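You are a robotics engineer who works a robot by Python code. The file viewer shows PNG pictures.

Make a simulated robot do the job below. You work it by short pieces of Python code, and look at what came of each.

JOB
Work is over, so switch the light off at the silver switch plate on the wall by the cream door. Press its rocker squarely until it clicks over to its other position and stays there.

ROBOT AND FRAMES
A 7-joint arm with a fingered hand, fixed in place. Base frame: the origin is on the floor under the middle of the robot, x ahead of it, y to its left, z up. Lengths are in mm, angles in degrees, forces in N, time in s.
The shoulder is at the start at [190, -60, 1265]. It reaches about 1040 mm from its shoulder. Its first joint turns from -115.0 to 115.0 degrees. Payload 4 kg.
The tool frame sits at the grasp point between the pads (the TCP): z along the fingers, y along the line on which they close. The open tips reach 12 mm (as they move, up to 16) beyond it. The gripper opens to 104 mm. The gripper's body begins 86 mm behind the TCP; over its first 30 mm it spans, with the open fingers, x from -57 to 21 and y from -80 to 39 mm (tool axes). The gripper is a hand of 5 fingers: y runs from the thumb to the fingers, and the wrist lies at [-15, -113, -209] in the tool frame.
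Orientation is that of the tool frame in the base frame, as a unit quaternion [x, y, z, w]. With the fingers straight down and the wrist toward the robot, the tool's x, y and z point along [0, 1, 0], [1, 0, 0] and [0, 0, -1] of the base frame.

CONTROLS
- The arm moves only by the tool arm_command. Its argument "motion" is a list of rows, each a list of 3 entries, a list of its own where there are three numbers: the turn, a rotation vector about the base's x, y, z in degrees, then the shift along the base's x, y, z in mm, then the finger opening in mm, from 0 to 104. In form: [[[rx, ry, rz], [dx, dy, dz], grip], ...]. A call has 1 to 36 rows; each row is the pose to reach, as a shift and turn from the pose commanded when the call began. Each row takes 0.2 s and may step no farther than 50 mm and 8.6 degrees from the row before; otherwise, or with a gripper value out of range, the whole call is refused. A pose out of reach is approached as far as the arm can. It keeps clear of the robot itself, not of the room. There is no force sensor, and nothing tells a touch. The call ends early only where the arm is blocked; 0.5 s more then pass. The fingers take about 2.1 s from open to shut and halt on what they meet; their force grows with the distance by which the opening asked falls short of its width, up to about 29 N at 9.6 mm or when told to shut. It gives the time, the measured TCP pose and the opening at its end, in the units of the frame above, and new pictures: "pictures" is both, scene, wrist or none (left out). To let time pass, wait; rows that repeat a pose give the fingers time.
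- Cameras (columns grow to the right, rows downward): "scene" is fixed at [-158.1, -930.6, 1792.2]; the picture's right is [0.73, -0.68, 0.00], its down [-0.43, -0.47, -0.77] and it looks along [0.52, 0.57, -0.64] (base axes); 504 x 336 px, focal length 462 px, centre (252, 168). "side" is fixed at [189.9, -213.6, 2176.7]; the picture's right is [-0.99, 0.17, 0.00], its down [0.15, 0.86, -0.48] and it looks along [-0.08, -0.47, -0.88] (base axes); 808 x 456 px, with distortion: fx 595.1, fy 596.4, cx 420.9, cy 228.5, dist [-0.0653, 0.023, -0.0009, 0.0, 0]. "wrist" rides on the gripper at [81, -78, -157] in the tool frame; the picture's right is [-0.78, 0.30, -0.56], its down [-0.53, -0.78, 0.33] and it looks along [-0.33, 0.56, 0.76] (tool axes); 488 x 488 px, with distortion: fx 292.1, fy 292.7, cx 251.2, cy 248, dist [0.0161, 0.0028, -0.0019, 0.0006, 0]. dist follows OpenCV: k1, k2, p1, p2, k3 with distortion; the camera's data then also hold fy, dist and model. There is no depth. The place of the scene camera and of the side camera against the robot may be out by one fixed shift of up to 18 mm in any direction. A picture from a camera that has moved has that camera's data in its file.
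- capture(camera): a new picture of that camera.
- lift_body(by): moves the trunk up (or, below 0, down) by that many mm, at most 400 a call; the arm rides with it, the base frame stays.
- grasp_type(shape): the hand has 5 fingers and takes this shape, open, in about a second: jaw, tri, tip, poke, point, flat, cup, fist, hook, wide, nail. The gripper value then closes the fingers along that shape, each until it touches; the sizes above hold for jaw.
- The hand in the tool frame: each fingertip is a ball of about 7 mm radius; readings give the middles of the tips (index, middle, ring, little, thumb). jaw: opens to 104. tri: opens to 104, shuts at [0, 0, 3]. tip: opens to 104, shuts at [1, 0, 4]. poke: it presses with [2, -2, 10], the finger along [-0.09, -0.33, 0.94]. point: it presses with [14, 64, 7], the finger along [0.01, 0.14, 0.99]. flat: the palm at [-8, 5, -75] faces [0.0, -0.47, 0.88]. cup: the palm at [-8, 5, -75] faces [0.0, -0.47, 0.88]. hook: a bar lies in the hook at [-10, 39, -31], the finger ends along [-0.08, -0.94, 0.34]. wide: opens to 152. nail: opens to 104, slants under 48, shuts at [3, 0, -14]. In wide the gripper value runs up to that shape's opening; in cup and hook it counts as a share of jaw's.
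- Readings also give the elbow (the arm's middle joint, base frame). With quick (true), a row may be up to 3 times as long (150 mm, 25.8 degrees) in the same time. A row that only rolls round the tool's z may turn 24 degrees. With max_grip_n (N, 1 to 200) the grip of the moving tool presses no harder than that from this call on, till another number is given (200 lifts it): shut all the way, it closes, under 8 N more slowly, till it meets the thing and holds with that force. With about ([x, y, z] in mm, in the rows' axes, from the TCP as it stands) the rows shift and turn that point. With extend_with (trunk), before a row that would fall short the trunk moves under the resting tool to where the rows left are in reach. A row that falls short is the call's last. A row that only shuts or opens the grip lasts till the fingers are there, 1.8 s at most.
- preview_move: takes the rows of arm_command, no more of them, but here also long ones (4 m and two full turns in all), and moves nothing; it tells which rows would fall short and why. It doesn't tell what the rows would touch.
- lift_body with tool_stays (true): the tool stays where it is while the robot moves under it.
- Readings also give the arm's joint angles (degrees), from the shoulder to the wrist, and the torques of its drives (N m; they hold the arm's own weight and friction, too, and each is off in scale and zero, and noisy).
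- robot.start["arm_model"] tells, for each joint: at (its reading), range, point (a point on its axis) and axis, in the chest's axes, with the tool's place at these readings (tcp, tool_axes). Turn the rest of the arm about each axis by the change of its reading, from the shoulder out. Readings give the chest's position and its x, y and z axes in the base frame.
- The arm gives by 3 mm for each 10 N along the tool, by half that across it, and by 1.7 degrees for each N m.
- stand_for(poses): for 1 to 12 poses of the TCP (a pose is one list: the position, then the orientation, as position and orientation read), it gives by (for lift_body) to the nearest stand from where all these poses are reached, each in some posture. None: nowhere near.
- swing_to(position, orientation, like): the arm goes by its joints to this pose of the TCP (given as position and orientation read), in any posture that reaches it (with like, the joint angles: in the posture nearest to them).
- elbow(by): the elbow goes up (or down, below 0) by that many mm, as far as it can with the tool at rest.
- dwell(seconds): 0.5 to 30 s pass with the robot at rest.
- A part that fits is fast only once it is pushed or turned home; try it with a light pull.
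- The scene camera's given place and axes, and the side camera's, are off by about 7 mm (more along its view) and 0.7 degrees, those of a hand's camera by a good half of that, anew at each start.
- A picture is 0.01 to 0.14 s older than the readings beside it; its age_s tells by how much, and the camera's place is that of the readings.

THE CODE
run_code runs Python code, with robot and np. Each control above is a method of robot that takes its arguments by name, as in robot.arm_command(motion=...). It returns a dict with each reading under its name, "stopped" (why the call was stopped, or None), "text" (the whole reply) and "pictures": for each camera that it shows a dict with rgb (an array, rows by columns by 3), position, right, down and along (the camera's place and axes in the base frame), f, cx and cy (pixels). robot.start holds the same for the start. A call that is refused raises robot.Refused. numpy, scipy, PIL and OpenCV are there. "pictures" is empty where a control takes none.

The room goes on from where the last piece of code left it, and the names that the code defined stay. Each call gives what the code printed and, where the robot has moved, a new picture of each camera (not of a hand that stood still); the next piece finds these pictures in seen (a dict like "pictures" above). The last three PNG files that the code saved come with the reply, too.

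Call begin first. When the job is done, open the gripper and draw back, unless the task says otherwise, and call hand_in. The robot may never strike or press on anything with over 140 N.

Request:
begin()

```text
The code runs in /workdir/runs/start0.
clock: 0.0
position: [628.8, -214.7, 1295.5]
orientation: [0.707, 0.707, -0.001, -0.001]
gripper_width: 103.5
shape: jaw
fingertips: [[6.0, 57.6, 3.1], [-11.1, 59.4, 4.4], [-27.5, 58.6, 0.3], [-43.5, 57.2, -18.9], [0.9, -58.8, 2.8]]
joint angles: [17.1, -0.6, -10.3, 125.7, 38.5, 26.3, -58.0]
joint torques: [0.3, -10.15, -0.35, -8.15, 0.38, -0.57, 0.08]
elbow: [222.6, -74.8, 1689.8]
trunk travel left (down, up): [-800.0, 110.0]
chest position: [191.3, -0.1, 1264.9]
chest axes: [[1.0, 0.0, -0.0006], [0.0, 1.0, 0.0004], [0.0006, -0.0004, 1.0]]
at 0 s; pictures: scene, wrist, side
```

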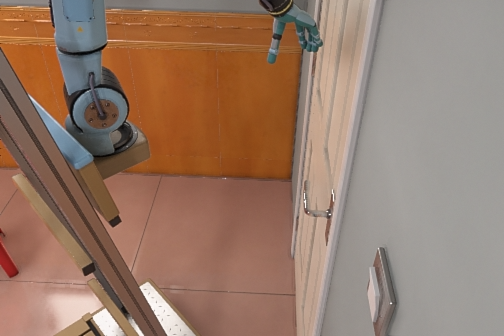

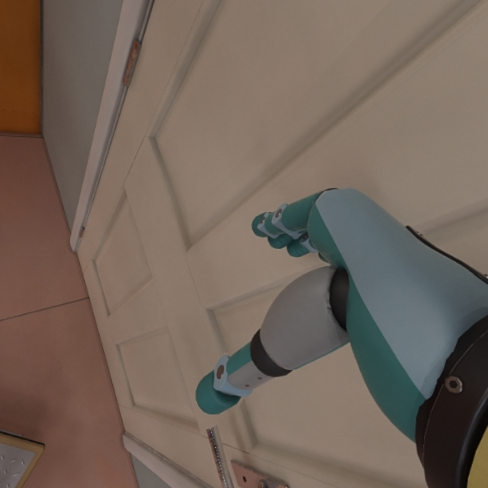

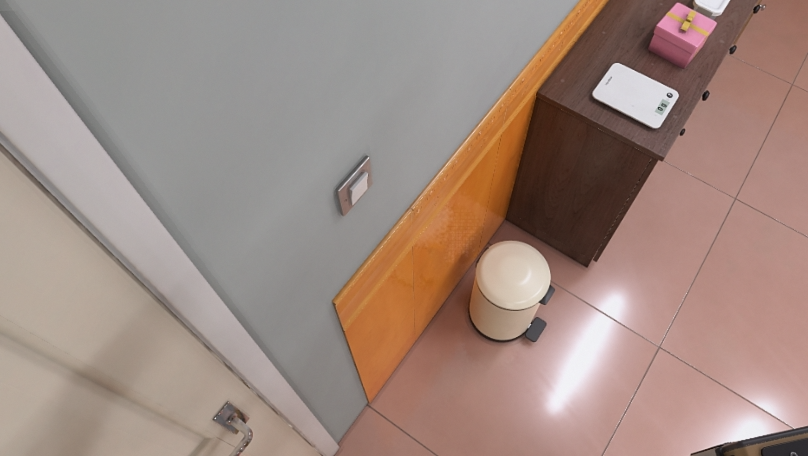

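```python
import cv2, json
from PIL import Image
S=robot.start
print({k:v for k,v in S.items() if k not in('pictures','text')})
for n,p in S['pictures'].items():
    print(n,{k:v for k,v in p.items() if k!='rgb'})
def crop(p,x0,y0,x1,y1,s,name):
    im=Image.fromarray(p['rgb'][y0:y1,x0:x1]).resize(((x1-x0)*s,(y1-y0)*s),Image.BICUBIC); im.save(name)
crop(S['pictures']['scene'],350,236,420,336,8,'a.png')
crop(S['pictures']['side'],315,140,395,230,9,'b.png')
```

```text
{'stopped': None, 'clock': 0.0, 'position': [628.8, -214.7, 1295.5], 'orientation': [0.707, 0.707, -0.001, -0.001], 'gripper_width': 103.5, 'shape': 'jaw', 'fingertips': [[6.0, 57.6, 3.1], [-11.1, 59.4, 4.4], [-27.5, 58.6, 0.3], [-43.5, 57.2, -18.9], [0.9, -58.8, 2.8]], 'joint angles': [17.1, -0.6, -10.3, 125.7, 38.5, 26.3, -58.0], 'joint torques': [0.3, -10.15, -0.35, -8.15, 0.38, -0.57, 0.08], 'elbow': [222.6, -74.8, 1689.8], 'trunk travel left (down, up)': [-800.0, 110.0], 'chest position': [191.3, -0.1, 1264.9], 'chest axes': [[1.0, 0.0, -0.0006], [0.0, 1.0, 0.0004], [0.0006, -0.0004, 1.0]], 'arm_model': {'at': [17.12, -0.59, -10.27, 125.67, 38.46, 26.27, -57.99], 'range': [[-112.0, 112.0], [-18.0, 155.0], [-147.0, 147.0], [2.0, 147.0], [-164.0, 164.0], [-115.0, 115.0], [-172.0, 172.0]], 'point': [[-0.7, -59.5, -99.5], [-0.8, -59.5, 0.5], [-2.1, -59.0, 127.7], [30.4, -76.4, 424.9], [138.3, -132.3, 388.6], [324.3, -228.3, 241.7], [366.4, -228.4, 185.9]], 'axis': [[0.0006, -0.0004, -1.0], [0.2944, 0.9557, -0.0002], [-0.0104, 0.0034, 0.9999], [0.46, 0.8879, 0.0017], [0.7273, -0.3757, -0.5744], [0.677, 0.5302, 0.5105], [0.6023, -0.0004, -0.7983]], 'slides': [False, False, False, False, False, False, False], 'tcp': [437.9, -213.4, 32.6], 'tool_axes': [[0.0001, 1.0, -0.0004], [1.0, -0.0001, 0.0006], [0.0006,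 -0.0004, -1.0]]}}
scene {'position': array([-158.1, -930.6, 1792.2]), 'right': array([ 0.7344, -0.6787,  0.    ]), 'down': array([-0.4312, -0.4666, -0.7723]), 'along': array([ 0.5241,  0.5672, -0.6353]), 'f': 461.6, 'cx': 252.0, 'cy': 168.0, 'age_s': 0.047}
wrist {'position': array([ 550.4, -134.4, 1453.8]), 'right': array([ 0.2978, -0.7753,  0.5571]), 'down': array([-0.7765, -0.5362, -0.3311]), 'along': array([ 0.5554, -0.3339, -0.7616]), 'f': 292.1, 'cx': 251.2, 'cy': 248.0, 'fy': 292.7, 'dist': array([ 0.0161,  0.0028, -0.0019,  0.0006,  0.    ]), 'model': 'radial', 'age_s': 0.029}
side {'position': array([ 189.9, -213.6, 2176.7]), 'right': array([-0.9856,  0.169 ,  0.    ]), 'down': array([ 0.1483,  0.8647, -0.48  ]), 'along': array([-0.0811, -0.473 , -0.8773]), 'f': 595.1, 'cx': 420.9, 'cy': 228.5, 'fy': 596.4, 'dist': array([-0.0653,  0.023 , -0.0009,  0.    ,  0.    ]), 'model': 'radial', 'age_s': 0.048}
at 0 s; pictures: a.png, b.png
```

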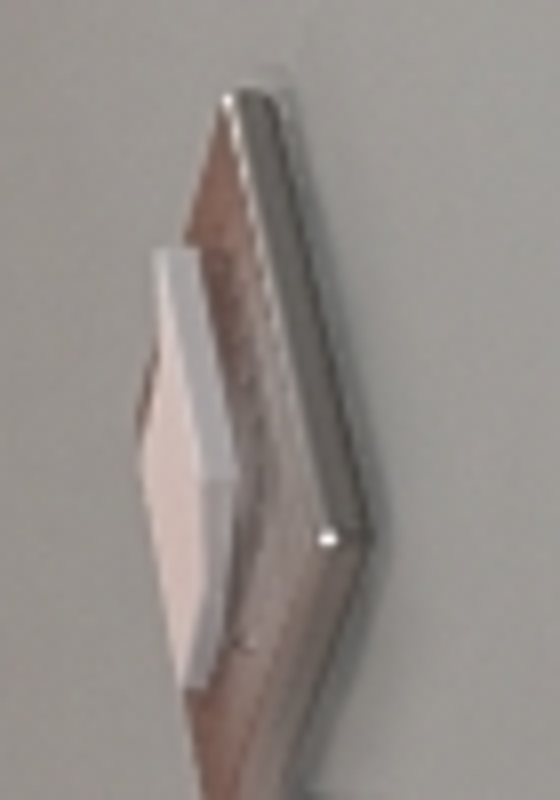

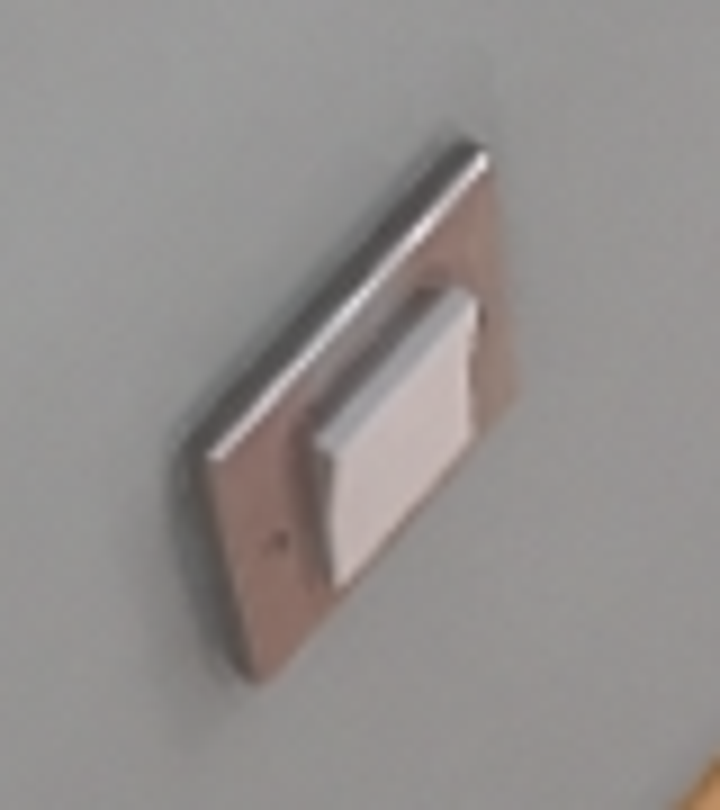

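```python
def ray(p,u,v):
    if 'dist' in p:
        K=np.array([[p['f'],0,p['cx']],[0,p.get('fy',p['f']),p['cy']],[0,0,1]])
        x,y=cv2.undistortPoints(np.array([[[u,v]]],float),K,np.array(p['dist']))[0,0]
    else: x,y=(u-p['cx'])/p['f'],(v-p['cy'])/p['f']
    d=x*np.array(p['right'])+y*np.array(p['down'])+np.array(p['along'])
    return np.array(p['position']),d/np.linalg.norm(d)
def tri(rs):
    A=np.zeros((3,3));b=np.zeros(3)
    for o,d in rs:
        M=np.eye(3)-np.outer(d,d);A+=M;b+=M@o
    X=np.linalg.solve(A,b)
    return X,[round(float(np.linalg.norm(np.cross(X-o,d))),1) for o,d in rs]
def proj(p,X):
    X=np.atleast_2d(X)-p['position'];c=np.c_[X@p['right'],X@p['down'],X@p['along']]
    K=np.array([[p['f'],0,p['cx']],[0,p.get('fy',p['f']),p['cy']],[0,0,1]])
    return cv2.projectPoints(c,np.zeros(3),np.zeros(3),K,np.array(p.get('dist',np.zeros(5))))[0][:,0]
sc,sd,wr=[S['pictures'][k] for k in('scene','side','wrist')]
for nm,a,b in [('plate TL',(228,100),(215,457)),('plate TR',(328,540),(483,158)),('rock TL',(157,250),(333,455)),('rock TR',(203,480),(477,303)),('rock BL',(140,460),(338,587)),('rock BR',(183,688),(474,435))]:
    print(nm,tri([ray(sc,350+a[0]/8,236+a[1]/8),ray(sd,315+b[0]/9,140+b[1]/9)]))
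def onz(p,u,v,z=0):
    o,d=ray(p,u,v);return o+d*(z-o[2])/d[2]
for uv in [(369,403),(505,220),(338,445)]: print(onz(sd,*uv))
for uv in [(292,181),(293,257),(297,335)]: print(onz(sc,*uv))
for uv in [(43,137),(74,250),(135,480)]: print(onz(wr,*uv))
print(tri([ray(sc,331,214),ray(sd,233,420)]))
```

```text
plate TL (array([ 231.22333092, -755.54920954, 1337.49838809]), [5.0, 5.0])
plate TR (array([ 173.61510171, -813.81685553, 1337.45958974]), [5.3, 5.3])
rock TL (array([ 209.50853192, -760.98717888, 1323.48269377]), [5.6, 5.6])
rock TR (array([ 178.88406571, -791.17725124, 1322.99363798]), [5.1, 5.1])
rock BL (array([ 213.37577598, -765.59439729, 1268.88031193]), [5.8, 5.8])
rock BR (array([ 182.62201352, -796.16431088, 1269.28209466]), [5.5, 5.5])
[ 294.82583915 -711.68591142    0.        ]
[ -366.93814104 -1367.41801806     0.        ]
[ 421.3767316  -584.57918971    0.        ]
[1411.92087316  420.2564563     0.        ]
[998.73610862  22.29181219   0.        ]
[ 703.39730355 -279.662774      0.        ]
[1447.06397474  447.92286269    0.        ]
[1039.06887535   37.38888382    0.        ]
[ 348.87635592 -661.06102068    0.        ]
(array([ 506.58247737, -488.98216954, 1013.77614291]), [1.4, 1.4])
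at 0 s; pictures: none, as the robot has not moved
```

```python
from scipy.spatial.transform import Rotation as R
n=np.array([0.705,-0.709,0]);n/=np.linalg.norm(n); up=np.array([0,0,1.]); t=np.cross(up,n)
def show(r): print({k:r[k] for k in ('stopped','clock','position','orientation','gripper_width','shape','fingertips','joint angles','joint torques','elbow') if k in r})
r=robot.arm_command(motion=[[[0,0,0],list(-n*30*i),104] for i in range(1,5)]);show(r)
r=robot.grasp_type(shape='poke');show(r);print(r['text'])
def orient(f,roll=0):
    f=np.array(f,float);f/=np.linalg.norm(f)
    xt=np.array([1.,0,0]);xt-=f*(xt@f);xt/=np.linalg.norm(xt)
    A=np.c_[xt,np.cross(f,xt),f];B=np.c_[up,np.cross(n,up),n]
    return R.from_rotvec(n*np.radians(roll))*R.from_matrix(B@A.T)
fp=[-0.09,-0.33,0.94];tip=np.array([2,-2,10.])
P0=np.array([195,-777,1313.])
for roll in (0,-30,-60,-90,30):
    Q=orient(fp,roll)
    print(roll,Q.as_matrix().round(2).T.tolist(), (P0+Q.apply([-15,-113,-209]-tip)).round())
    print(robot.stand_for(poses=[list(P0-n*d-Q.apply(tip))+list(Q.as_quat()) for d in (150,80,0,-10)])['text'])
```

```text
{'stopped': None, 'clock': 2.2, 'position': [544.0, -128.1, 1298.5], 'orientation': [0.707, 0.707, -0.001, -0.002], 'gripper_width': 103.5, 'shape': 'jaw', 'fingertips': [[6.0, 57.6, 3.1], [-11.1, 59.4, 4.4], [-27.5, 58.6, 0.3], [-43.5, 57.2, -18.9], [0.9, -58.8, 2.8]], 'joint angles': [17.3, -16.3, -1.4, 140.0, 28.2, 23.3, -41.5], 'joint torques': [1.13, -4.06, -0.07, -8.8, 0.17, -0.66, 0.09], 'elbow': [113.0, -36.2, 1680.9]}
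{'stopped': None, 'clock': 3.8, 'position': [543.9, -128.2, 1298.7], 'orientation': [0.707, 0.707, -0.001, -0.001], 'gripper_width': 0.3, 'shape': 'poke', 'fingertips': [[1.0, 7.0, 5.1], [-8.8, -2.4, -44.3], [-24.9, -7.1, -50.1], [-38.6, -8.7, -55.9], [10.5, 1.4, -37.6]], 'joint angles': [17.3, -16.3, -1.4, 140.0, 28.2, 23.3, -41.5], 'joint torques': [0.01, -3.63, -0.08, -8.81, 0.15, -0.75, 0.03], 'elbow': [112.9, -37.2, 1685.7]}
clock: 3.8
position: [543.9, -128.2, 1298.7]
orientation: [0.707, 0.707, -0.001, -0.001]
gripper_width: 0.3
shape: poke
fingertips: [[1.0, 7.0, 5.1], [-8.8, -2.4, -44.3], [-24.9, -7.1, -50.1], [-38.6, -8.7, -55.9], [10.5, 1.4, -37.6]]
joint angles: [17.3, -16.3, -1.4, 140.0, 28.2, 23.3, -41.5]
joint torques: [0.01, -3.63, -0.08, -8.81, 0.15, -0.75, 0.03]
elbow: [112.9, -37.2, 1685.7]
trunk travel left (down, up): [-800.0, 110.0]
chest position: [191.1, 0.1, 1264.9]
chest axes: [[1.0, 0.0, -0.0005], [0.0, 1.0, 0.0003], [0.0005, -0.0003, 1.0]]
0 [[-0.06, 0.06, 1.0], [-0.9, -0.43, -0.03], [0.43, -0.9, 0.08]] [ 202. -533. 1281.]
by: 0.0
-30 [[0.29, 0.41, 0.86], [-0.82, -0.35, 0.45], [0.49, -0.84, 0.24]] [ 174. -561. 1196.]
by: 0.0
-60 [[0.55, 0.67, 0.5], [-0.59, -0.12, 0.8], [0.6, -0.73, 0.33]] [ 120. -615. 1143.]
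by: 0.0
-90 [[0.64, 0.77, -0.0], [-0.25, 0.21, 0.94], [0.72, -0.61, 0.33]] [  54. -681. 1136.]
by: 0.0
30 [[-0.42, -0.29, 0.86], [-0.8, -0.33, -0.5], [0.43, -0.9, -0.09]] [ 197. -539. 1374.]
by: 0.0
at 4 s; pictures: scene, wrist, side
```

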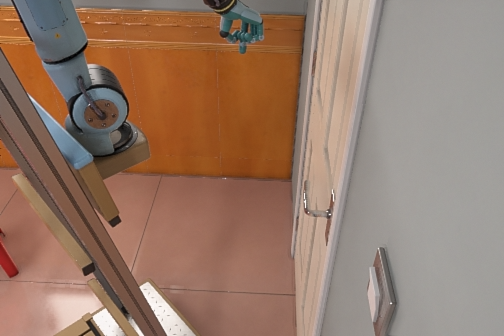

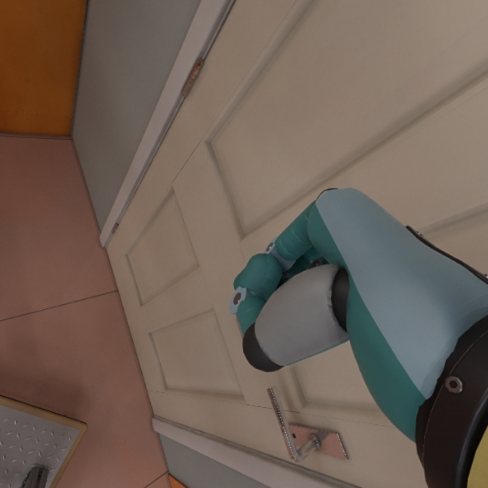

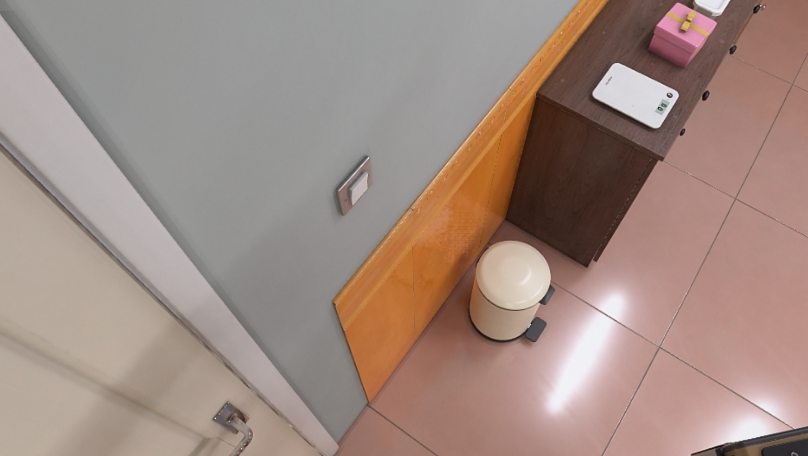

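```python
from scipy.spatial.transform import Slerp
cur=r
def pose(r): return np.array(r['position']),R.from_quat(r['orientation'])
def rows_for(r,wps,step=35,ang=6,grip=0):
    p0,q0=pose(r);pp,qq=p0,q0;rows=[]
    for p,q in wps:
        k=int(max(1,np.ceil(np.linalg.norm(p-pp)/step),np.ceil(np.degrees((q*qq.inv()).magnitude())/ang)))
        rv=(q*qq.inv()).as_rotvec()
        for i in range(1,k+1):
            pi=pp+(p-pp)*i/k;qi=R.from_rotvec(rv*i/k)*qq
            rows.append([list(map(float,np.degrees((qi*q0.inv()).as_rotvec()))),list(map(float,pi-p0)),grip])
        pp,qq=p,q
    return rows
sh=np.array([190,-60,1265.])
p0,q0=pose(cur)
arc=[]
for a in (-15,-30,-45,-60,-75):
    Rz=R.from_euler('z',a,degrees=True);arc.append((sh+Rz.apply(p0-sh),Rz*q0))
print([(w[0].round(),round(w[0]@n)) for w in arc])
for roll in (0,-30,-60):
    Q=orient(fp,roll);pf=P0-n*170-Q.apply(tip)
    rows=rows_for(cur,arc+[(pf,Q)],45,8)
    print(roll,len(rows));print(robot.preview_move(motion=rows[:36])['text'])
```

```text
[(array([ 514., -217., 1299.]), 517), (array([ 462., -296., 1299.]), 536), (array([ 392., -358., 1299.]), 531), (array([ 308., -401., 1299.]), 501), (array([ 216., -419., 1299.]), 450)]
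0 30
would fall short: row 29, 30 (row 29: joint 5 at its end (1 is at the shoulder); short by 7.0 mm and 3.0 degrees; another posture of the arm reaches the last pose; with extend_with the robot looks for a place from which the rows are in reach)
fingertips at the last pose, as now bent (base frame): [[65.0, -657.0, 1309.0], [53.0, -608.0, 1295.0], [56.0, -603.0, 1279.0], [56.0, -597.0, 1266.0], [51.0, -615.0, 1316.0]]
-30 29
would fall short: row 29 (row 29: joint 1, 5 at its end (1 is at the shoulder); short by 7.0 mm and 3.0 degrees; another posture of the arm reaches the last pose; with extend_with the robot looks for a place from which the rows are in reach)
fingertips at the last pose, as now bent (base frame): [[65.0, -656.0, 1313.0], [46.0, -615.0, 1288.0], [42.0, -616.0, 1271.0], [37.0, -616.0, 1258.0], [52.0, -614.0, 1309.0]]
-60 29
would fall short: row 27, 28, 29 (row 27: joint 1, 6 at its end (1 is at the shoulder); short by 13.0 mm and 6.0 degrees; another posture of the arm reaches the last pose; with extend_with the robot looks for a place from which the rows are in reach)
fingertips at the last pose, as now bent (base frame): [[66.0, -655.0, 1316.0], [37.0, -624.0, 1287.0], [27.0, -631.0, 1274.0], [18.0, -635.0, 1264.0], [49.0, -616.0, 1302.0]]
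at 4 s; pictures: scene, wrist, side
```

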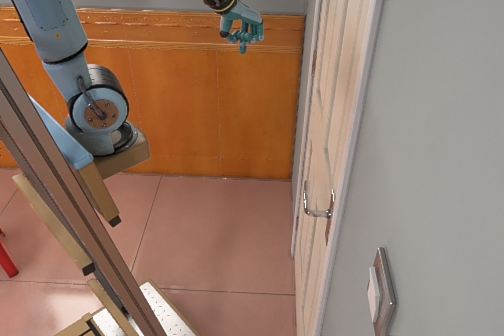

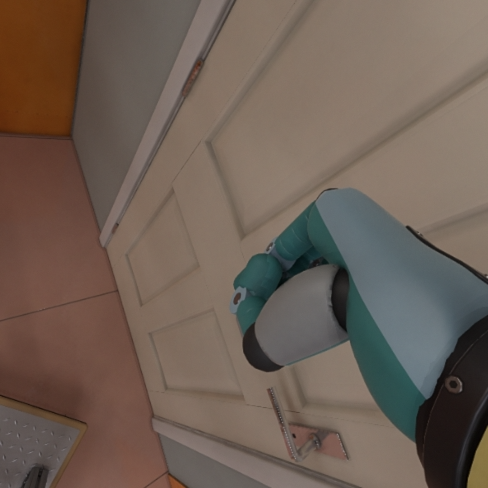

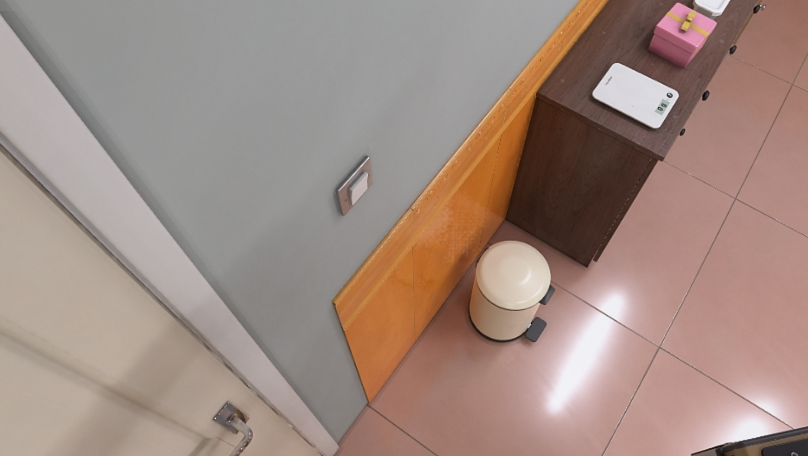

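```python
from scipy.optimize import least_squares
M=S['arm_model'];at=np.array(M['at']);rg=np.array(M['range']);pts=np.array(M['point']);ax=np.array(M['axis']);ax/=np.linalg.norm(ax,axis=1)[:,None]
chest=np.array([191.2,0,1264.9])
T0=R.from_matrix(np.array(M['tool_axes']).T)
def fk(q,dz=0):
    Rr=R.identity();tt=np.zeros(3);js=[]
    for i in range(7):
        js.append(Rr.apply(pts[i])+tt+chest+[0,0,dz])
        Ri=R.from_rotvec(ax[i]*np.radians(q[i]-at[i]))
        tt=Rr.apply(pts[i]-Ri.apply(pts[i]))+tt;Rr=Rr*Ri
    return Rr.apply(M['tcp'])+tt+chest+[0,0,dz],Rr*T0,np.array(js)
print(fk(cur['joint angles'])[0],cur['position'])
mid=rg.mean(1);half=(rg[:,1]-rg[:,0])/2
def ik(p,Q,q0,dz=0,w=0.5):
    def f(q):
        a,b,_=fk(q,dz);return np.r_[a-p,np.degrees((b*Q.inv()).as_rotvec())*5,w*((q-mid)/half)**3]
    s=least_squares(f,np.clip(q0,rg[:,0]+1,rg[:,1]-1),bounds=(rg[:,0],rg[:,1]),max_nfev=80);return s.x,np.linalg.norm(s.fun[:6])
for dz in (0,-200):
  for roll in (30,0,-45):
    Q=orient(fp,roll)
    for seed in ([95,10,0,120,120,50,-90],[95,10,0,120,0,-50,60],[60,40,50,110,0,-50,0]):
        o=[]
        q=np.array(seed,float)
        for d in (150,0):
            q,e=ik(P0-n*d-Q.apply(tip),Q,q,dz);o.append((q.round().tolist(),round(e,1),fk(q,dz)[2][3].round().tolist()))
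        print(dz,roll,o)
```

```text
[ 544.62638408 -127.34684432 1299.33072819] [543.9, -128.2, 1298.7]
0 30 [([48.0, 32.0, -70.0, 132.0, 147.0, 46.0, -20.0], np.float64(0.0), [320.0, -257.0, 1620.0]), ([35.0, 56.0, -80.0, 116.0, 143.0, 41.0, 13.0], np.float64(0.0), [460.0, -295.0, 1496.0])]
0 30 [([72.0, 18.0, -38.0, 132.0, -21.0, -38.0, 135.0], np.float64(0.0), [217.0, -218.0, 1660.0]), ([71.0, 25.0, -23.0, 116.0, 7.0, -27.0, 117.0], np.float64(0.0), [247.0, -267.0, 1633.0])]
0 30 [([71.0, 18.0, -38.0, 132.0, -21.0, -38.0, 135.0], np.float64(0.0), [218.0, -218.0, 1660.0]), ([71.0, 25.0, -23.0, 116.0, 7.0, -27.0, 117.0], np.float64(0.0), [247.0, -267.0, 1633.0])]
0 0 [([112.0, 27.0, 2.0, 134.0, 164.0, 74.0, -82.0], np.float64(36.1), [107.0, -269.0, 1626.0]), ([61.0, 138.0, -147.0, 119.0, 164.0, 60.0, 80.0], np.float64(6.2), [321.0, -342.0, 975.0])]
0 0 [([79.0, 30.0, -29.0, 136.0, -3.0, -76.0, 109.0], np.float64(0.0), [217.0, -299.0, 1616.0]), ([61.0, 38.0, -34.0, 120.0, 14.0, -62.0, 107.0], np.float64(0.0), [309.0, -324.0, 1578.0])]
0 0 [([77.0, 30.0, -31.0, 136.0, -2.0, -76.0, 110.0], np.float64(0.0), [223.0, -301.0, 1614.0]), ([61.0, 38.0, -34.0, 120.0, 14.0, -62.0, 108.0], np.float64(0.0), [310.0, -324.0, 1577.0])]
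0 -45 [([112.0, 45.0, 3.0, 123.0, 161.0, 115.0, -114.0], np.float64(11.2), [69.0, -366.0, 1534.0]), ([110.0, 53.0, 20.0, 108.0, 164.0, 105.0, -128.0], np.float64(0.0), [81.0, -405.0, 1489.0])]
0 -45 [([112.0, 46.0, 3.0, 123.0, -19.0, -115.0, 66.0], np.float64(11.1), [69.0, -367.0, 1534.0]), ([79.0, 53.0, -20.0, 108.0, 9.0, -107.0, 80.0], np.float64(0.0), [244.0, -417.0, 1490.0])]
0 -45 [([60.0, 74.0, -62.0, 123.0, 35.0, -109.0, 128.0], np.float64(0.0), [363.0, -436.0, 1363.0]), ([53.0, 73.0, -59.0, 108.0, 37.0, -93.0, 112.0], np.float64(0.0), [412.0, -408.0, 1370.0])]
-200 30 [([64.0, -3.0, -40.0, 116.0, 116.0, 4.0, -8.0], np.float64(0.0), [173.0, -81.0, 1490.0]), ([65.0, 11.0, -29.0, 101.0, 104.0, -4.0, 15.0], np.float64(0.0), [224.0, -174.0, 1474.0])]
-200 30 [([31.0, -6.0, -69.0, 116.0, 20.0, -2.0, 86.0], np.float64(0.0), [144.0, -75.0, 1488.0]), ([44.0, 16.0, -55.0, 101.0, 77.0, 4.0, 47.0], np.float64(0.0), [267.0, -178.0, 1467.0])]
-200 30 [([31.0, -6.0, -69.0, 116.0, 20.0, -2.0, 86.0], np.float64(0.0), [144.0, -75.0, 1488.0]), ([44.0, 16.0, -55.0, 101.0, 77.0, 4.0, 47.0], np.float64(0.0), [268.0, -178.0, 1467.0])]
-200 0 [([31.0, 41.0, -99.0, 126.0, 154.0, 55.0, -24.0], np.float64(0.0), [403.0, -233.0, 1391.0]), ([33.0, 70.0, -105.0, 111.0, 153.0, 46.0, 10.0], np.float64(0.0), [500.0, -305.0, 1224.0])]
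-200 0 [([46.0, 6.0, -62.0, 126.0, -8.0, -43.0, 106.0], np.float64(0.0), [209.0, -129.0, 1485.0]), ([49.0, 20.0, -48.0, 111.0, 12.0, -36.0, 99.0], np.float64(0.0), [279.0, -206.0, 1455.0])]
-200 0 [([44.0, 6.0, -63.0, 126.0, -8.0, -43.0, 106.0], np.float64(0.0), [210.0, -129.0, 1485.0]), ([49.0, 20.0, -48.0, 111.0, 12.0, -36.0, 99.0], np.float64(0.0), [279.0, -206.0, 1455.0])]
-200 -45 [([112.0, 21.0, 3.0, 123.0, 164.0, 94.0, -105.0], np.float64(2.4), [120.0, -238.0, 1446.0]), ([112.0, 32.0, 19.0, 106.0, 164.0, 85.0, -119.0], np.float64(28.5), [106.0, -304.0, 1404.0])]
-200 -45 [([75.0, 27.0, -41.0, 123.0, -6.0, -97.0, 91.0], np.float64(0.0), [220.0, -277.0, 1431.0]), ([60.0, 38.0, -47.0, 108.0, 10.0, -85.0, 90.0], np.float64(0.0), [308.0, -320.0, 1381.0])]
-200 -45 [([75.0, 27.0, -42.0, 123.0, -6.0, -97.0, 92.0], np.float64(0.0), [222.0, -277.0, 1430.0]), ([59.0, 39.0, -48.0, 108.0, 10.0, -85.0, 91.0], np.float64(0.0), [311.0, -320.0, 1380.0])]
at 4 s; pictures: none, as the robot has not moved
```

```python
cur=robot.arm_command(motion=rows_for(cur,arc,35,6),pictures='none');show(cur)
Q=orient(fp,15)
pf=P0-n*170-Q.apply(tip)
qf,e=ik(pf,Q,np.array([78,24,-30,134,-10,-57,120.]));print(qf.round(),e,pf)
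qa=np.array(cur['joint angles'])
for s in np.linspace(0,1,11):
    p,q,js=fk(qa+(qf-qa)*s);cam=p+q.apply([81,-78,-157])
    print(round(s,1),p.round(),round(p@n),'cam',cam.round(),round(cam@n),'elbow',js[3].round(),round(js[3]@n))
```

```text
{'stopped': None, 'clock': 7.7, 'position': [214.8, -420.0, 1297.1], 'orientation': [0.991, 0.13, -0.001, 0.003], 'gripper_width': 0.3, 'shape': 'poke', 'fingertips': [[2.4, -1.0, 2.3], [-9.5, -3.6, -46.8], [-24.2, -7.3, -55.6], [-37.7, -7.8, -61.8], [6.5, -3.2, -40.9]], 'joint angles': [68.8, -17.6, -20.5, 140.2, 9.0, 20.5, -22.9], 'joint torques': [0.56, -2.51, 0.63, -8.33, 0.07, -0.87, 0.03], 'elbow': [144.7, 21.5, 1683.6]}
[ 69.  25. -44. 137. -13. -59. 125.] 0.0008186720177229056 [  69.67664383 -647.9483394  1310.56730847]
0.0 [ 216. -419. 1298.] 449 cam [ 274. -322. 1455.] 421 elbow [ 144.   22. 1681.] 86
0.1 [ 201. -455. 1290.] 464 cam [ 266. -367. 1449.] 448 elbow [ 153.   -7. 1686.] 113
0.2 [ 185. -489. 1284.] 477 cam [ 252. -407. 1445.] 466 elbow [ 163.  -36. 1690.] 141
0.3 [ 167. -521. 1280.] 488 cam [ 232. -440. 1443.] 475 elbow [ 173.  -65. 1691.] 168
0.4 [ 149. -551. 1279.] 496 cam [ 208. -466. 1442.] 477 elbow [ 183.  -95. 1690.] 196
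0.5 [ 131. -578. 1281.] 502 cam [ 182. -484. 1441.] 471 elbow [ 192. -123. 1686.] 223
0.6 [ 115. -600. 1284.] 507 cam [ 155. -494. 1440.] 460 elbow [ 202. -152. 1681.] 250
0.7 [ 100. -619. 1290.] 509 cam [ 129. -497. 1437.] 443 elbow [ 212. -180. 1673.] 277
0.8 [  87. -633. 1297.] 510 cam [ 102. -495. 1432.] 423 elbow [ 221. -207. 1664.] 303
0.9 [  77. -642. 1304.] 510 cam [  77. -490. 1423.] 402 elbow [ 230. -234. 1652.] 328
1.0 [  70. -648. 1311.] 509 cam [  52. -484. 1410.] 380 elbow [ 239. -260. 1638.] 353
at 8 s; pictures: scene, wrist, side
```

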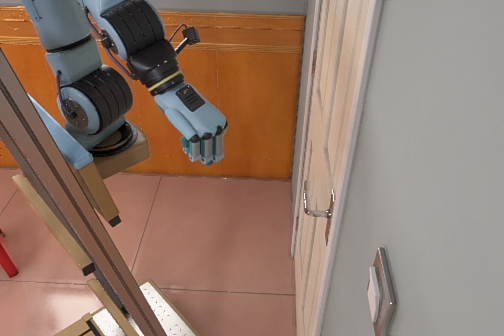

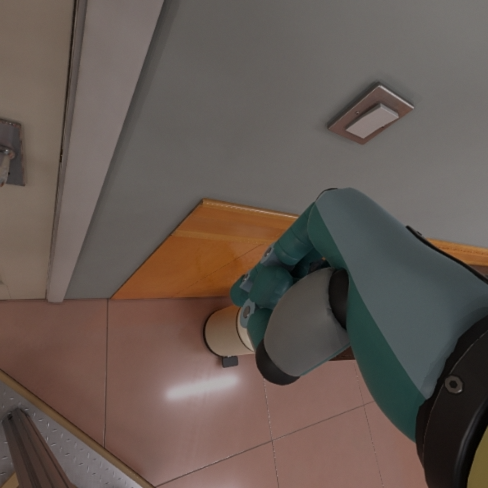

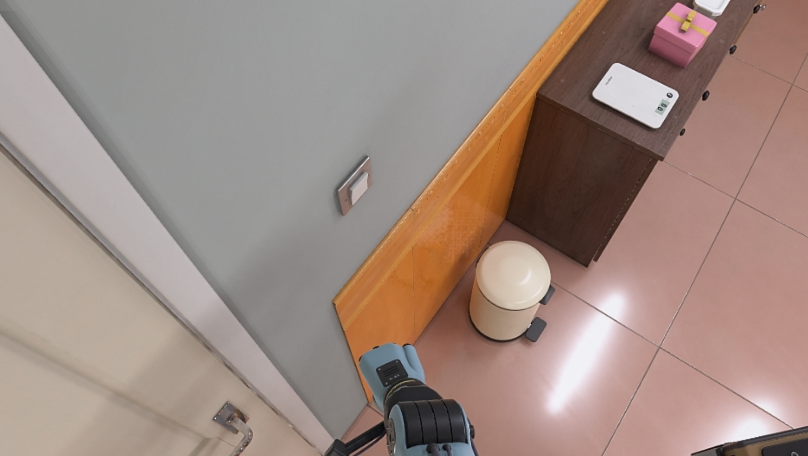

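```python
W=[seen['wrist']]
cur=robot.swing_to(position=list(map(float,pf)),orientation=list(map(float,Q.as_quat())),like=list(map(float,qf)));show(cur)
crop(W[0],315,70,425,155,8,'a.png')
```

```text
{'stopped': None, 'clock': 11.8, 'position': [68.9, -648.4, 1310.5], 'orientation': [0.539, -0.459, 0.641, 0.297], 'gripper_width': 0.3, 'shape': 'poke', 'fingertips': [[2.4, -1.0, 2.3], [-9.5, -3.6, -46.8], [-24.2, -7.3, -55.6], [-37.7, -7.8, -61.8], [6.5, -3.2, -40.9]], 'joint angles': [70.0, 23.9, -41.9, 137.0, -12.0, -58.8, 123.2], 'joint torques': [1.07, -15.14, -3.54, -5.36, 0.29, -1.44, -0.09], 'elbow': [233.1, -255.8, 1641.4]}
at 12 s; pictures: scene, wrist, side, a.png
```

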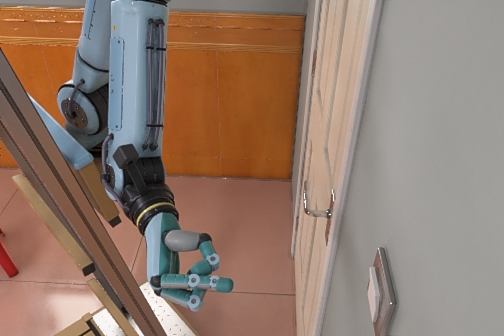

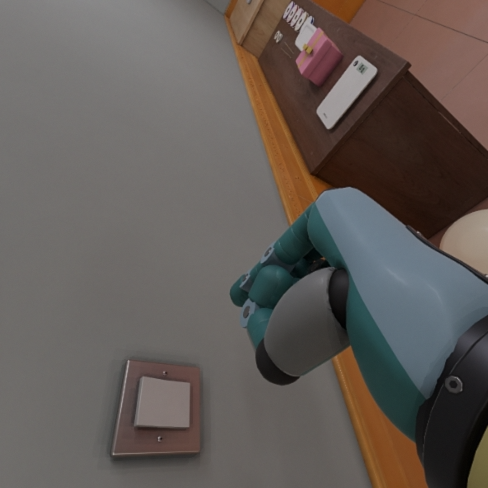

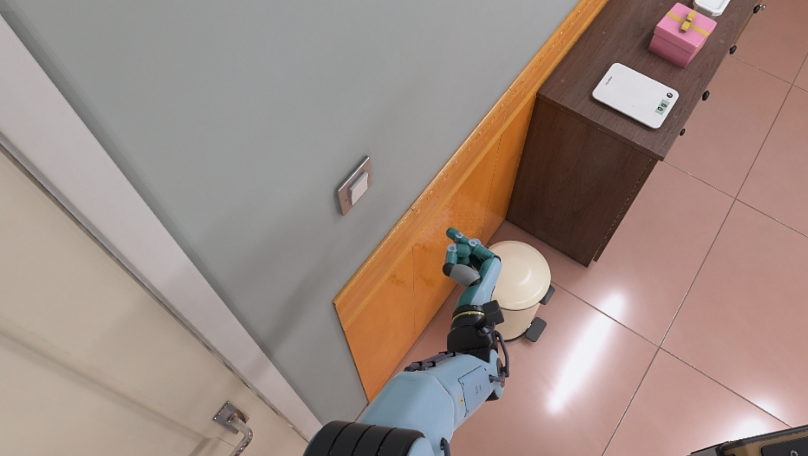

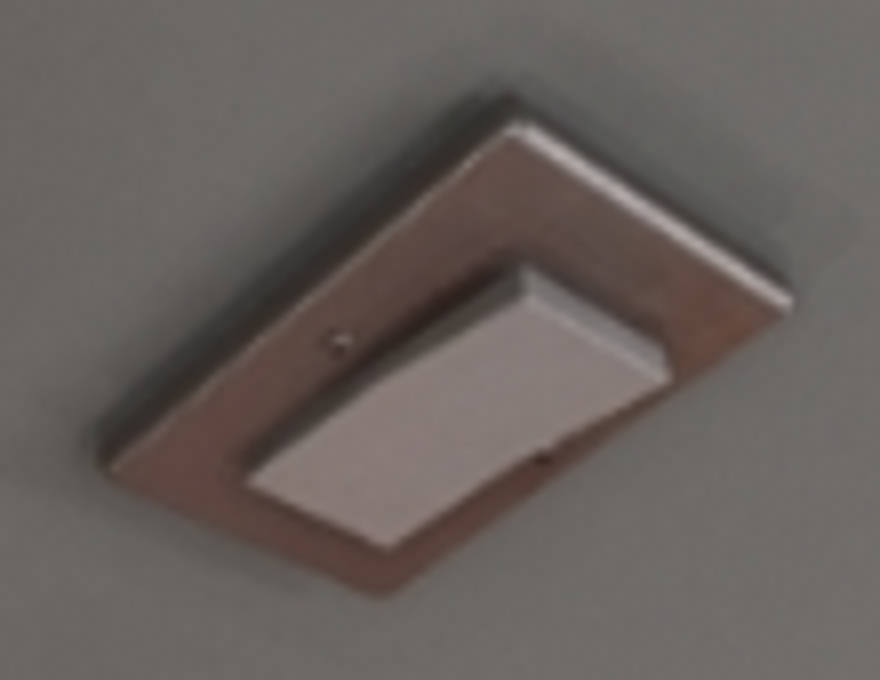

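```python
W.append(seen['wrist']);F1=dict(seen);c1=cur
cur=robot.arm_command(motion=rows_for(cur,[(P0-n*70-Q.apply(tip),Q)],20),pictures='none')
cur=robot.dwell(seconds=0.5);show(cur)
W.append(robot.capture(camera='wrist')['pictures']['wrist'])
crop(W[1],100,350,215,470,8,'a.png')
c=proj(W[2],[200,-783,1296])[0].astype(int);print(c)
crop(W[2],c[0]-80,c[1]-80,c[0]+80,c[1]+80,6,'b.png')
```

```text
{'stopped': None, 'clock': 14.1, 'position': [142.8, -718.4, 1309.8], 'orientation': [0.538, -0.464, 0.64, 0.294], 'gripper_width': 0.3, 'shape': 'poke', 'fingertips': [[2.4, -1.0, 2.3], [-9.5, -3.6, -46.8], [-24.2, -7.3, -55.6], [-37.7, -7.8, -61.8], [6.5, -3.2, -40.9]], 'joint angles': [62.3, 28.3, -38.4, 127.7, 1.1, -50.0, 119.6], 'joint torques': [0.49, -16.95, -4.03, -5.94, 0.23, -1.4, 0.03], 'elbow': [271.5, -276.1, 1623.3]}
[206 354]
at 14 s; pictures: scene, wrist, side, a.png, b.png
```

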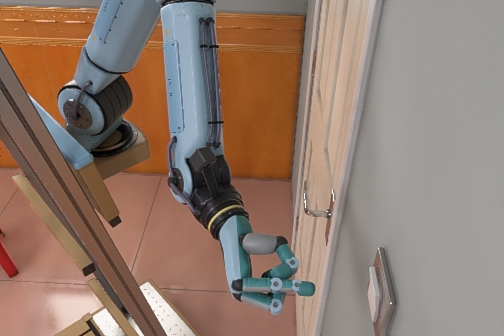

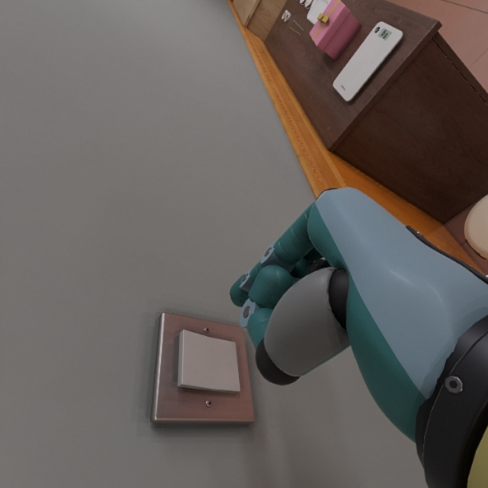

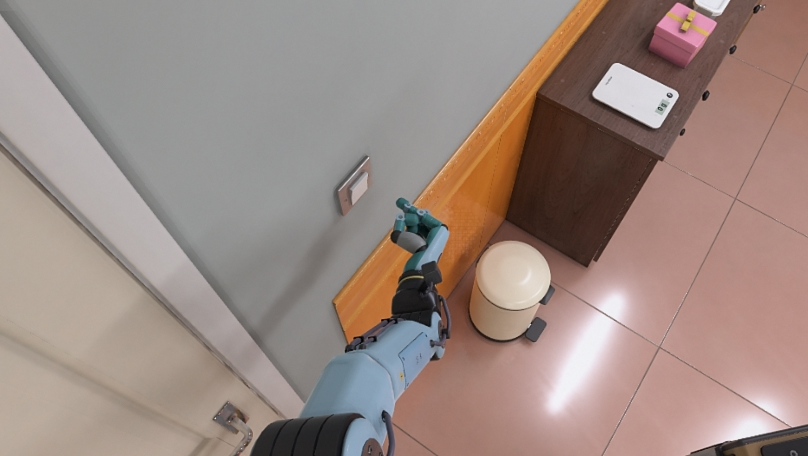

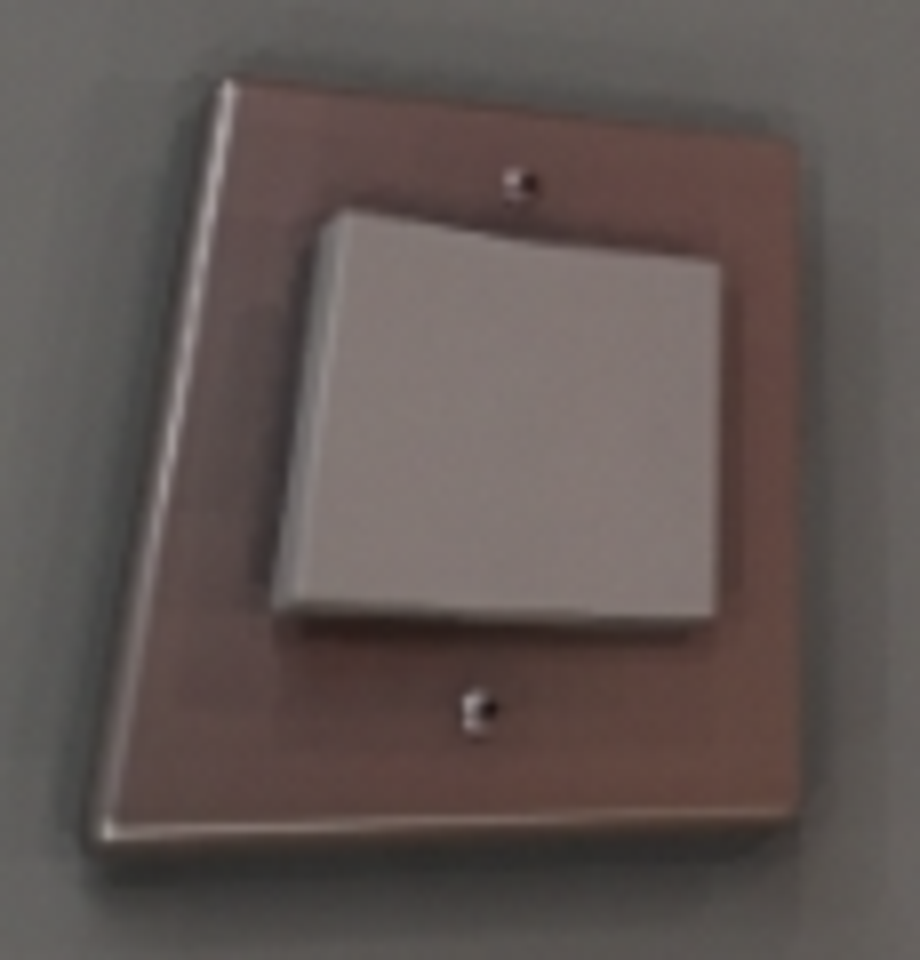

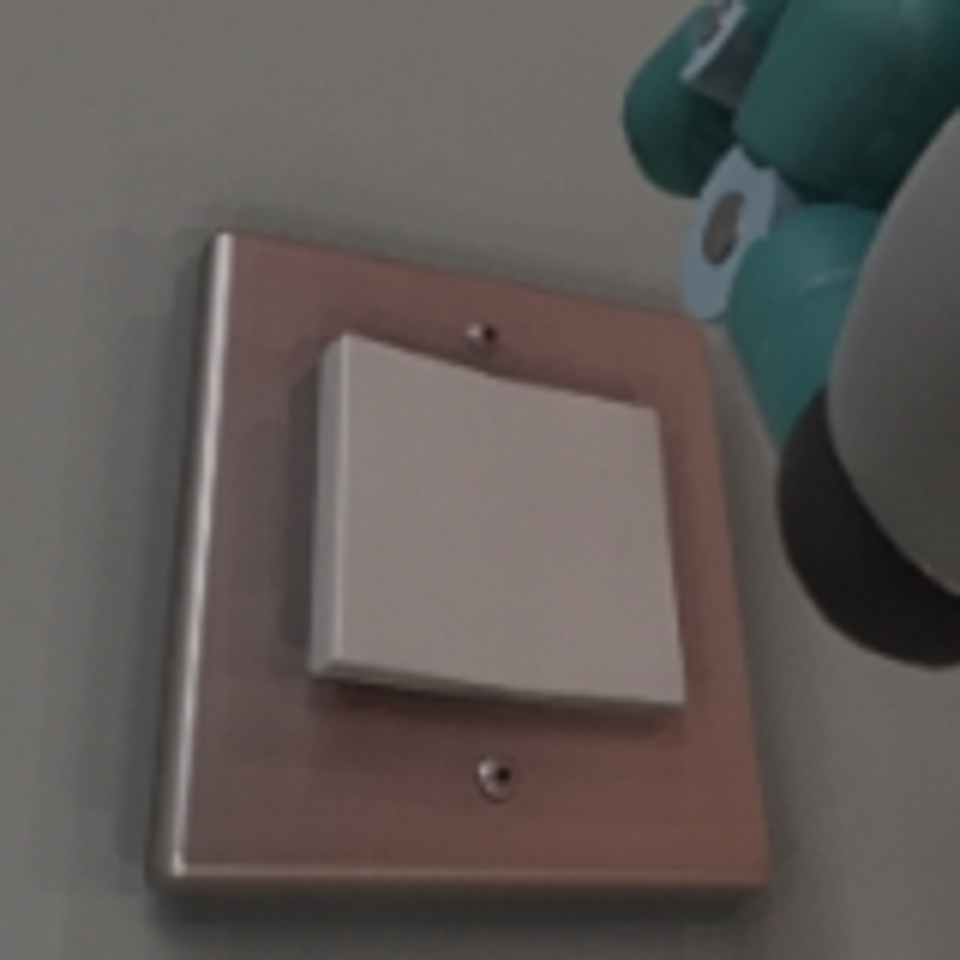

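```python
def cp(o,s,a): return (o[0]+a[0]/s-0.5,o[1]+a[1]/s-0.5)
o0,o1,o2=(315,70),(100,350),(c[0]-80,c[1]-80)
feat={'rTL':[(528,298),(305,600),(337,660)],'rTR':[(672,378),(347,213),(348,335)],'rBL':[(247,484),(716,612),(684,703)],'rBR':[(388,549),(721,264),(657,410)],'sL':[(338,343),(480,711),(496,779)],'sR':[(543,456),(520,184),(483,334)],'pTL':[(520,130),(108,830),(178,866)],'pTR':[(790,303),(228,88),(225,240)]}
X={}
for k,v in feat.items():
    rs=[ray(W[0],*cp(o0,8,v[0])),ray(W[1],*cp(o1,8,v[1])),ray(W[2],*cp(o2,6,v[2]))]
    X[k],e=tri(rs);print(k,X[k].round(1),'n,t',round(X[k]@n,1),round(X[k]@t,1),e)
print('P0',P0@n,P0@t)
def tipc(r):
    p,q=pose(r);return p+q.apply(r['fingertips'][0])
print(tipc(cur),tipc(cur)@n,tipc(cur)@t)
ims=[]
for k in ('scene','side','wrist'):
    p=seen[k];uv=proj(p,tipc(cur))[0];print(k,uv)
    x0,y0=int(uv[0])-25,int(uv[1])-25
    im=cv2.resize(np.ascontiguousarray(p['rgb'][y0:y0+50,x0:x0+50]),None,fx=8,fy=8,interpolation=cv2.INTER_CUBIC)
    rad=7*p['f']/np.linalg.norm(tipc(cur)-p['position'])*8
    cv2.circle(im,(int((uv[0]-x0+.5)*8),int((uv[1]-y0+.5)*8)),int(rad),(255,0,0),1);ims.append(im)
Image.fromarray(np.hstack(ims)).save('a.png')
```

```text
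rTL [ 221.7 -770.9 1314. ] n,t 703.0 -386.4 [0.7, 1.9, 1.7]
rTR [ 190.2 -804.3 1314.2] n,t 704.5 -432.3 [1.0, 1.9, 2.3]
rBL [ 226.1 -776.7 1257. ] n,t 710.2 -387.4 [1.0, 1.3, 1.5]
rBR [ 194.7 -809.6 1256.6] n,t 711.4 -432.8 [1.1, 1.7, 2.3]
sL [ 236.  -772.  1286.4] n,t 713.8 -377.0 [0.6, 1.2, 1.4]
sR [ 190.1 -819.  1286.2] n,t 714.8 -442.7 [0.7, 1.7, 2.3]
pTL [ 244.3 -764.6 1328.8] n,t 714.5 -365.9 [0.7, 1.4, 1.2]
pTR [ 184.9 -827.2 1329.2] n,t 716.9 -452.1 [0.7, 1.6, 2.0]
P0 688.4692124138842 -409.5902141875537
[ 144.03334692 -720.3898167  1312.36310063] 612.3899175578737 -405.814836973128
scene [314.78394154 280.71255906]
side [396.87723442 210.55502545]
wrist [244.05586686 305.09517814]
at 14 s; pictures: a.png
```

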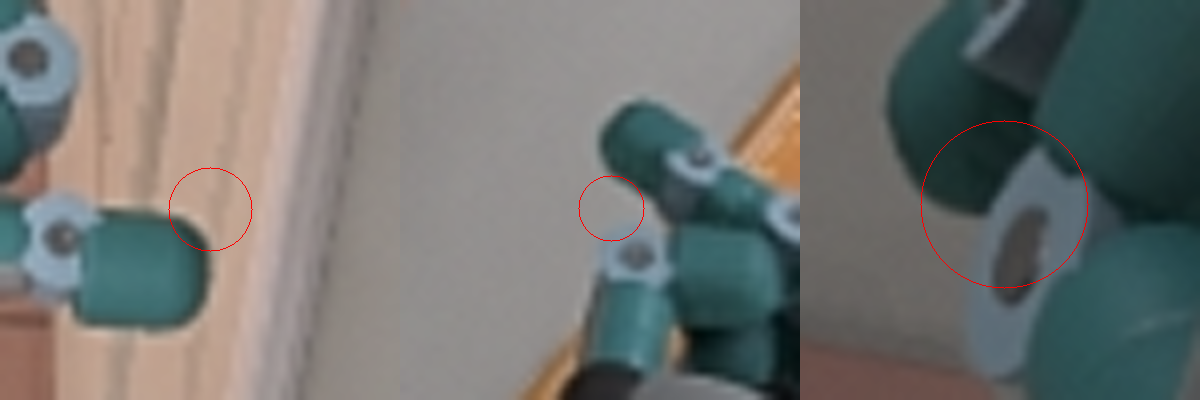

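```python
F2=dict(seen);c2=cur
Xt,e=tri([ray(sc,309.2,288.3),ray(sd,399.9,201.5)]);off=tipc(cur)-Xt;print(Xt,e,off,off@n,off@t)
fx={'pTL':[(228,100),(215,457)],'pTR':[(328,540),(483,158)],'rTL':[(157,250),(333,455)],'rTR':[(203,480),(477,303)],'rBL':[(140,460),(338,587)],'rBR':[(183,688),(474,435)]}
keys=list(feat)
def adj(p,d,local=False):
    B=np.array([p['right'],p['down'],p['along']]).T
    B2=B@R.from_rotvec(np.radians(d[3:])).as_matrix()
    q=dict(p);q['position']=np.array(p['position'])+B@d[:3];q['right'],q['down'],q['along']=B2.T;return q
def res(x):
    dw,ds,dd=x[:6],x[6:12],x[12:18];Ps=x[18:].reshape(-1,3);o=[]
    Wc=[adj(w,dw) for w in W];s1=adj(sc,ds);s2=adj(sd,dd)
    for k,P in zip(keys,Ps):
        for w,oo,s,a in zip(Wc,(o0,o1,o2),(8,8,6),feat[k]): o+=list((proj(w,P)[0]-cp(oo,s,a))/0.6)
        if k in fx:
            o+=list((proj(s1,P)[0]-cp((350,236),8,fx[k][0]))/0.7);o+=list((proj(s2,P)[0]-cp((315,140),9,fx[k][1]))/0.7)
    T=tipc(c2)
    o+=list((proj(s1,T)[0]-[309.2,288.3])/1.2)+list((proj(s2,T)[0]-[399.9,201.5])/1.2)+list((proj(Wc[2],T)[0]-[239.5,296])/2.5)
    o+=list(dw[:3]/3)+list(dw[3:]/.3)+list(ds[:3]/10)+list(ds[3:]/.5)+list(dd[:3]/10)+list(dd[3:]/.5)
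    return np.array(o)
s=least_squares(res,np.r_[np.zeros(18),np.concatenate([X[k] for k in keys])])
print(s.cost,s.x[:18].round(1));XB=dict(zip(keys,s.x[18:].reshape(-1,3)))
for k in keys: print(k,XB[k].round(1),round(XB[k]@n,1),round(XB[k]@t,1))
```

```text
[ 131.94458587 -728.70879916 1319.31572168] [6.0, 6.0] [12.08876105  8.31898246 -6.95262105] 2.6248038500921007 14.437936749945198
26.57638922746171 [ 2.6  4.4 -5.1  0.2 -0.4  1.   4.2 -5.   9.5  0.1  0.3 -0.2 -1.8  8.1
  0.5 -0.2 -0.1  0.2]
rTL [ 218.  -754.7 1321.5] 688.9 -377.6
rTR [ 187.3 -785.  1321.7] 688.7 -420.8
rBL [ 222.5 -759.8 1267.4] 695.7 -378.0
rBR [ 192.  -790.1 1267.1] 695.6 -420.9
sL [ 232.  -756.1 1295.2] 699.7 -368.6
sR [ 187.4 -799.4 1295.2] 699.0 -430.8
pTL [ 239.7 -749.4 1335.7] 700.4 -358.4
pTR [ 182.  -807.5 1335.9] 700.9 -440.3
at 14 s; pictures: none, as the robot has not moved
```

```python
def tcp_for(nn,tt,zz,Qq=None):
    Qq=Q if Qq is None else Qq
    return n*nn+t*tt+up*zz-Qq.apply([2.4,-1,2.3])
V=[]
for tg in [(625,-400,1235),(625,-300,1250),(645,-400,1312)]:
    cur=robot.arm_command(motion=rows_for(cur,[(tcp_for(*tg),Q)],20),pictures='none')
    cur=robot.dwell(seconds=0.6);print(cur['stopped'],tipc(cur)@n,tipc(cur)@t,tipc(cur)[2],cur['joint angles'])
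    V.append((cur,{k:robot.capture(camera=k)['pictures'][k] for k in('wrist','scene','side')}))
OO=[]
for i,(r_,pp) in enumerate(V):
    w=pp['wrist'];cc=proj(adj(w,s.x[:6]),(XB['sL']+XB['sR'])/2)[0].astype(int);print(cc)
    OO.append((cc[0]-80,cc[1]-80));crop(w,cc[0]-80,cc[1]-80,cc[0]+80,cc[1]+80,6,'v%d.png'%i)
```

```text
None 623.4631601511352 -400.57381799520067 1235.9845544049483 [63.8, 39.5, -35.2, 127.9, 4.9, -60.1, 123.0]
None 624.6022162084779 -300.75520161749364 1249.3726725747622 [51.0, 32.6, -35.3, 138.9, 17.1, -62.0, 116.3]
None 645.1775410035615 -400.1873192132525 1313.1726725747621 [59.7, 29.7, -37.3, 124.8, 6.3, -47.8, 117.0]
[118 336]
[151 241]
[226 337]
at 21 s; pictures: scene, wrist, side, v0.png, v1.png, v2.png
```

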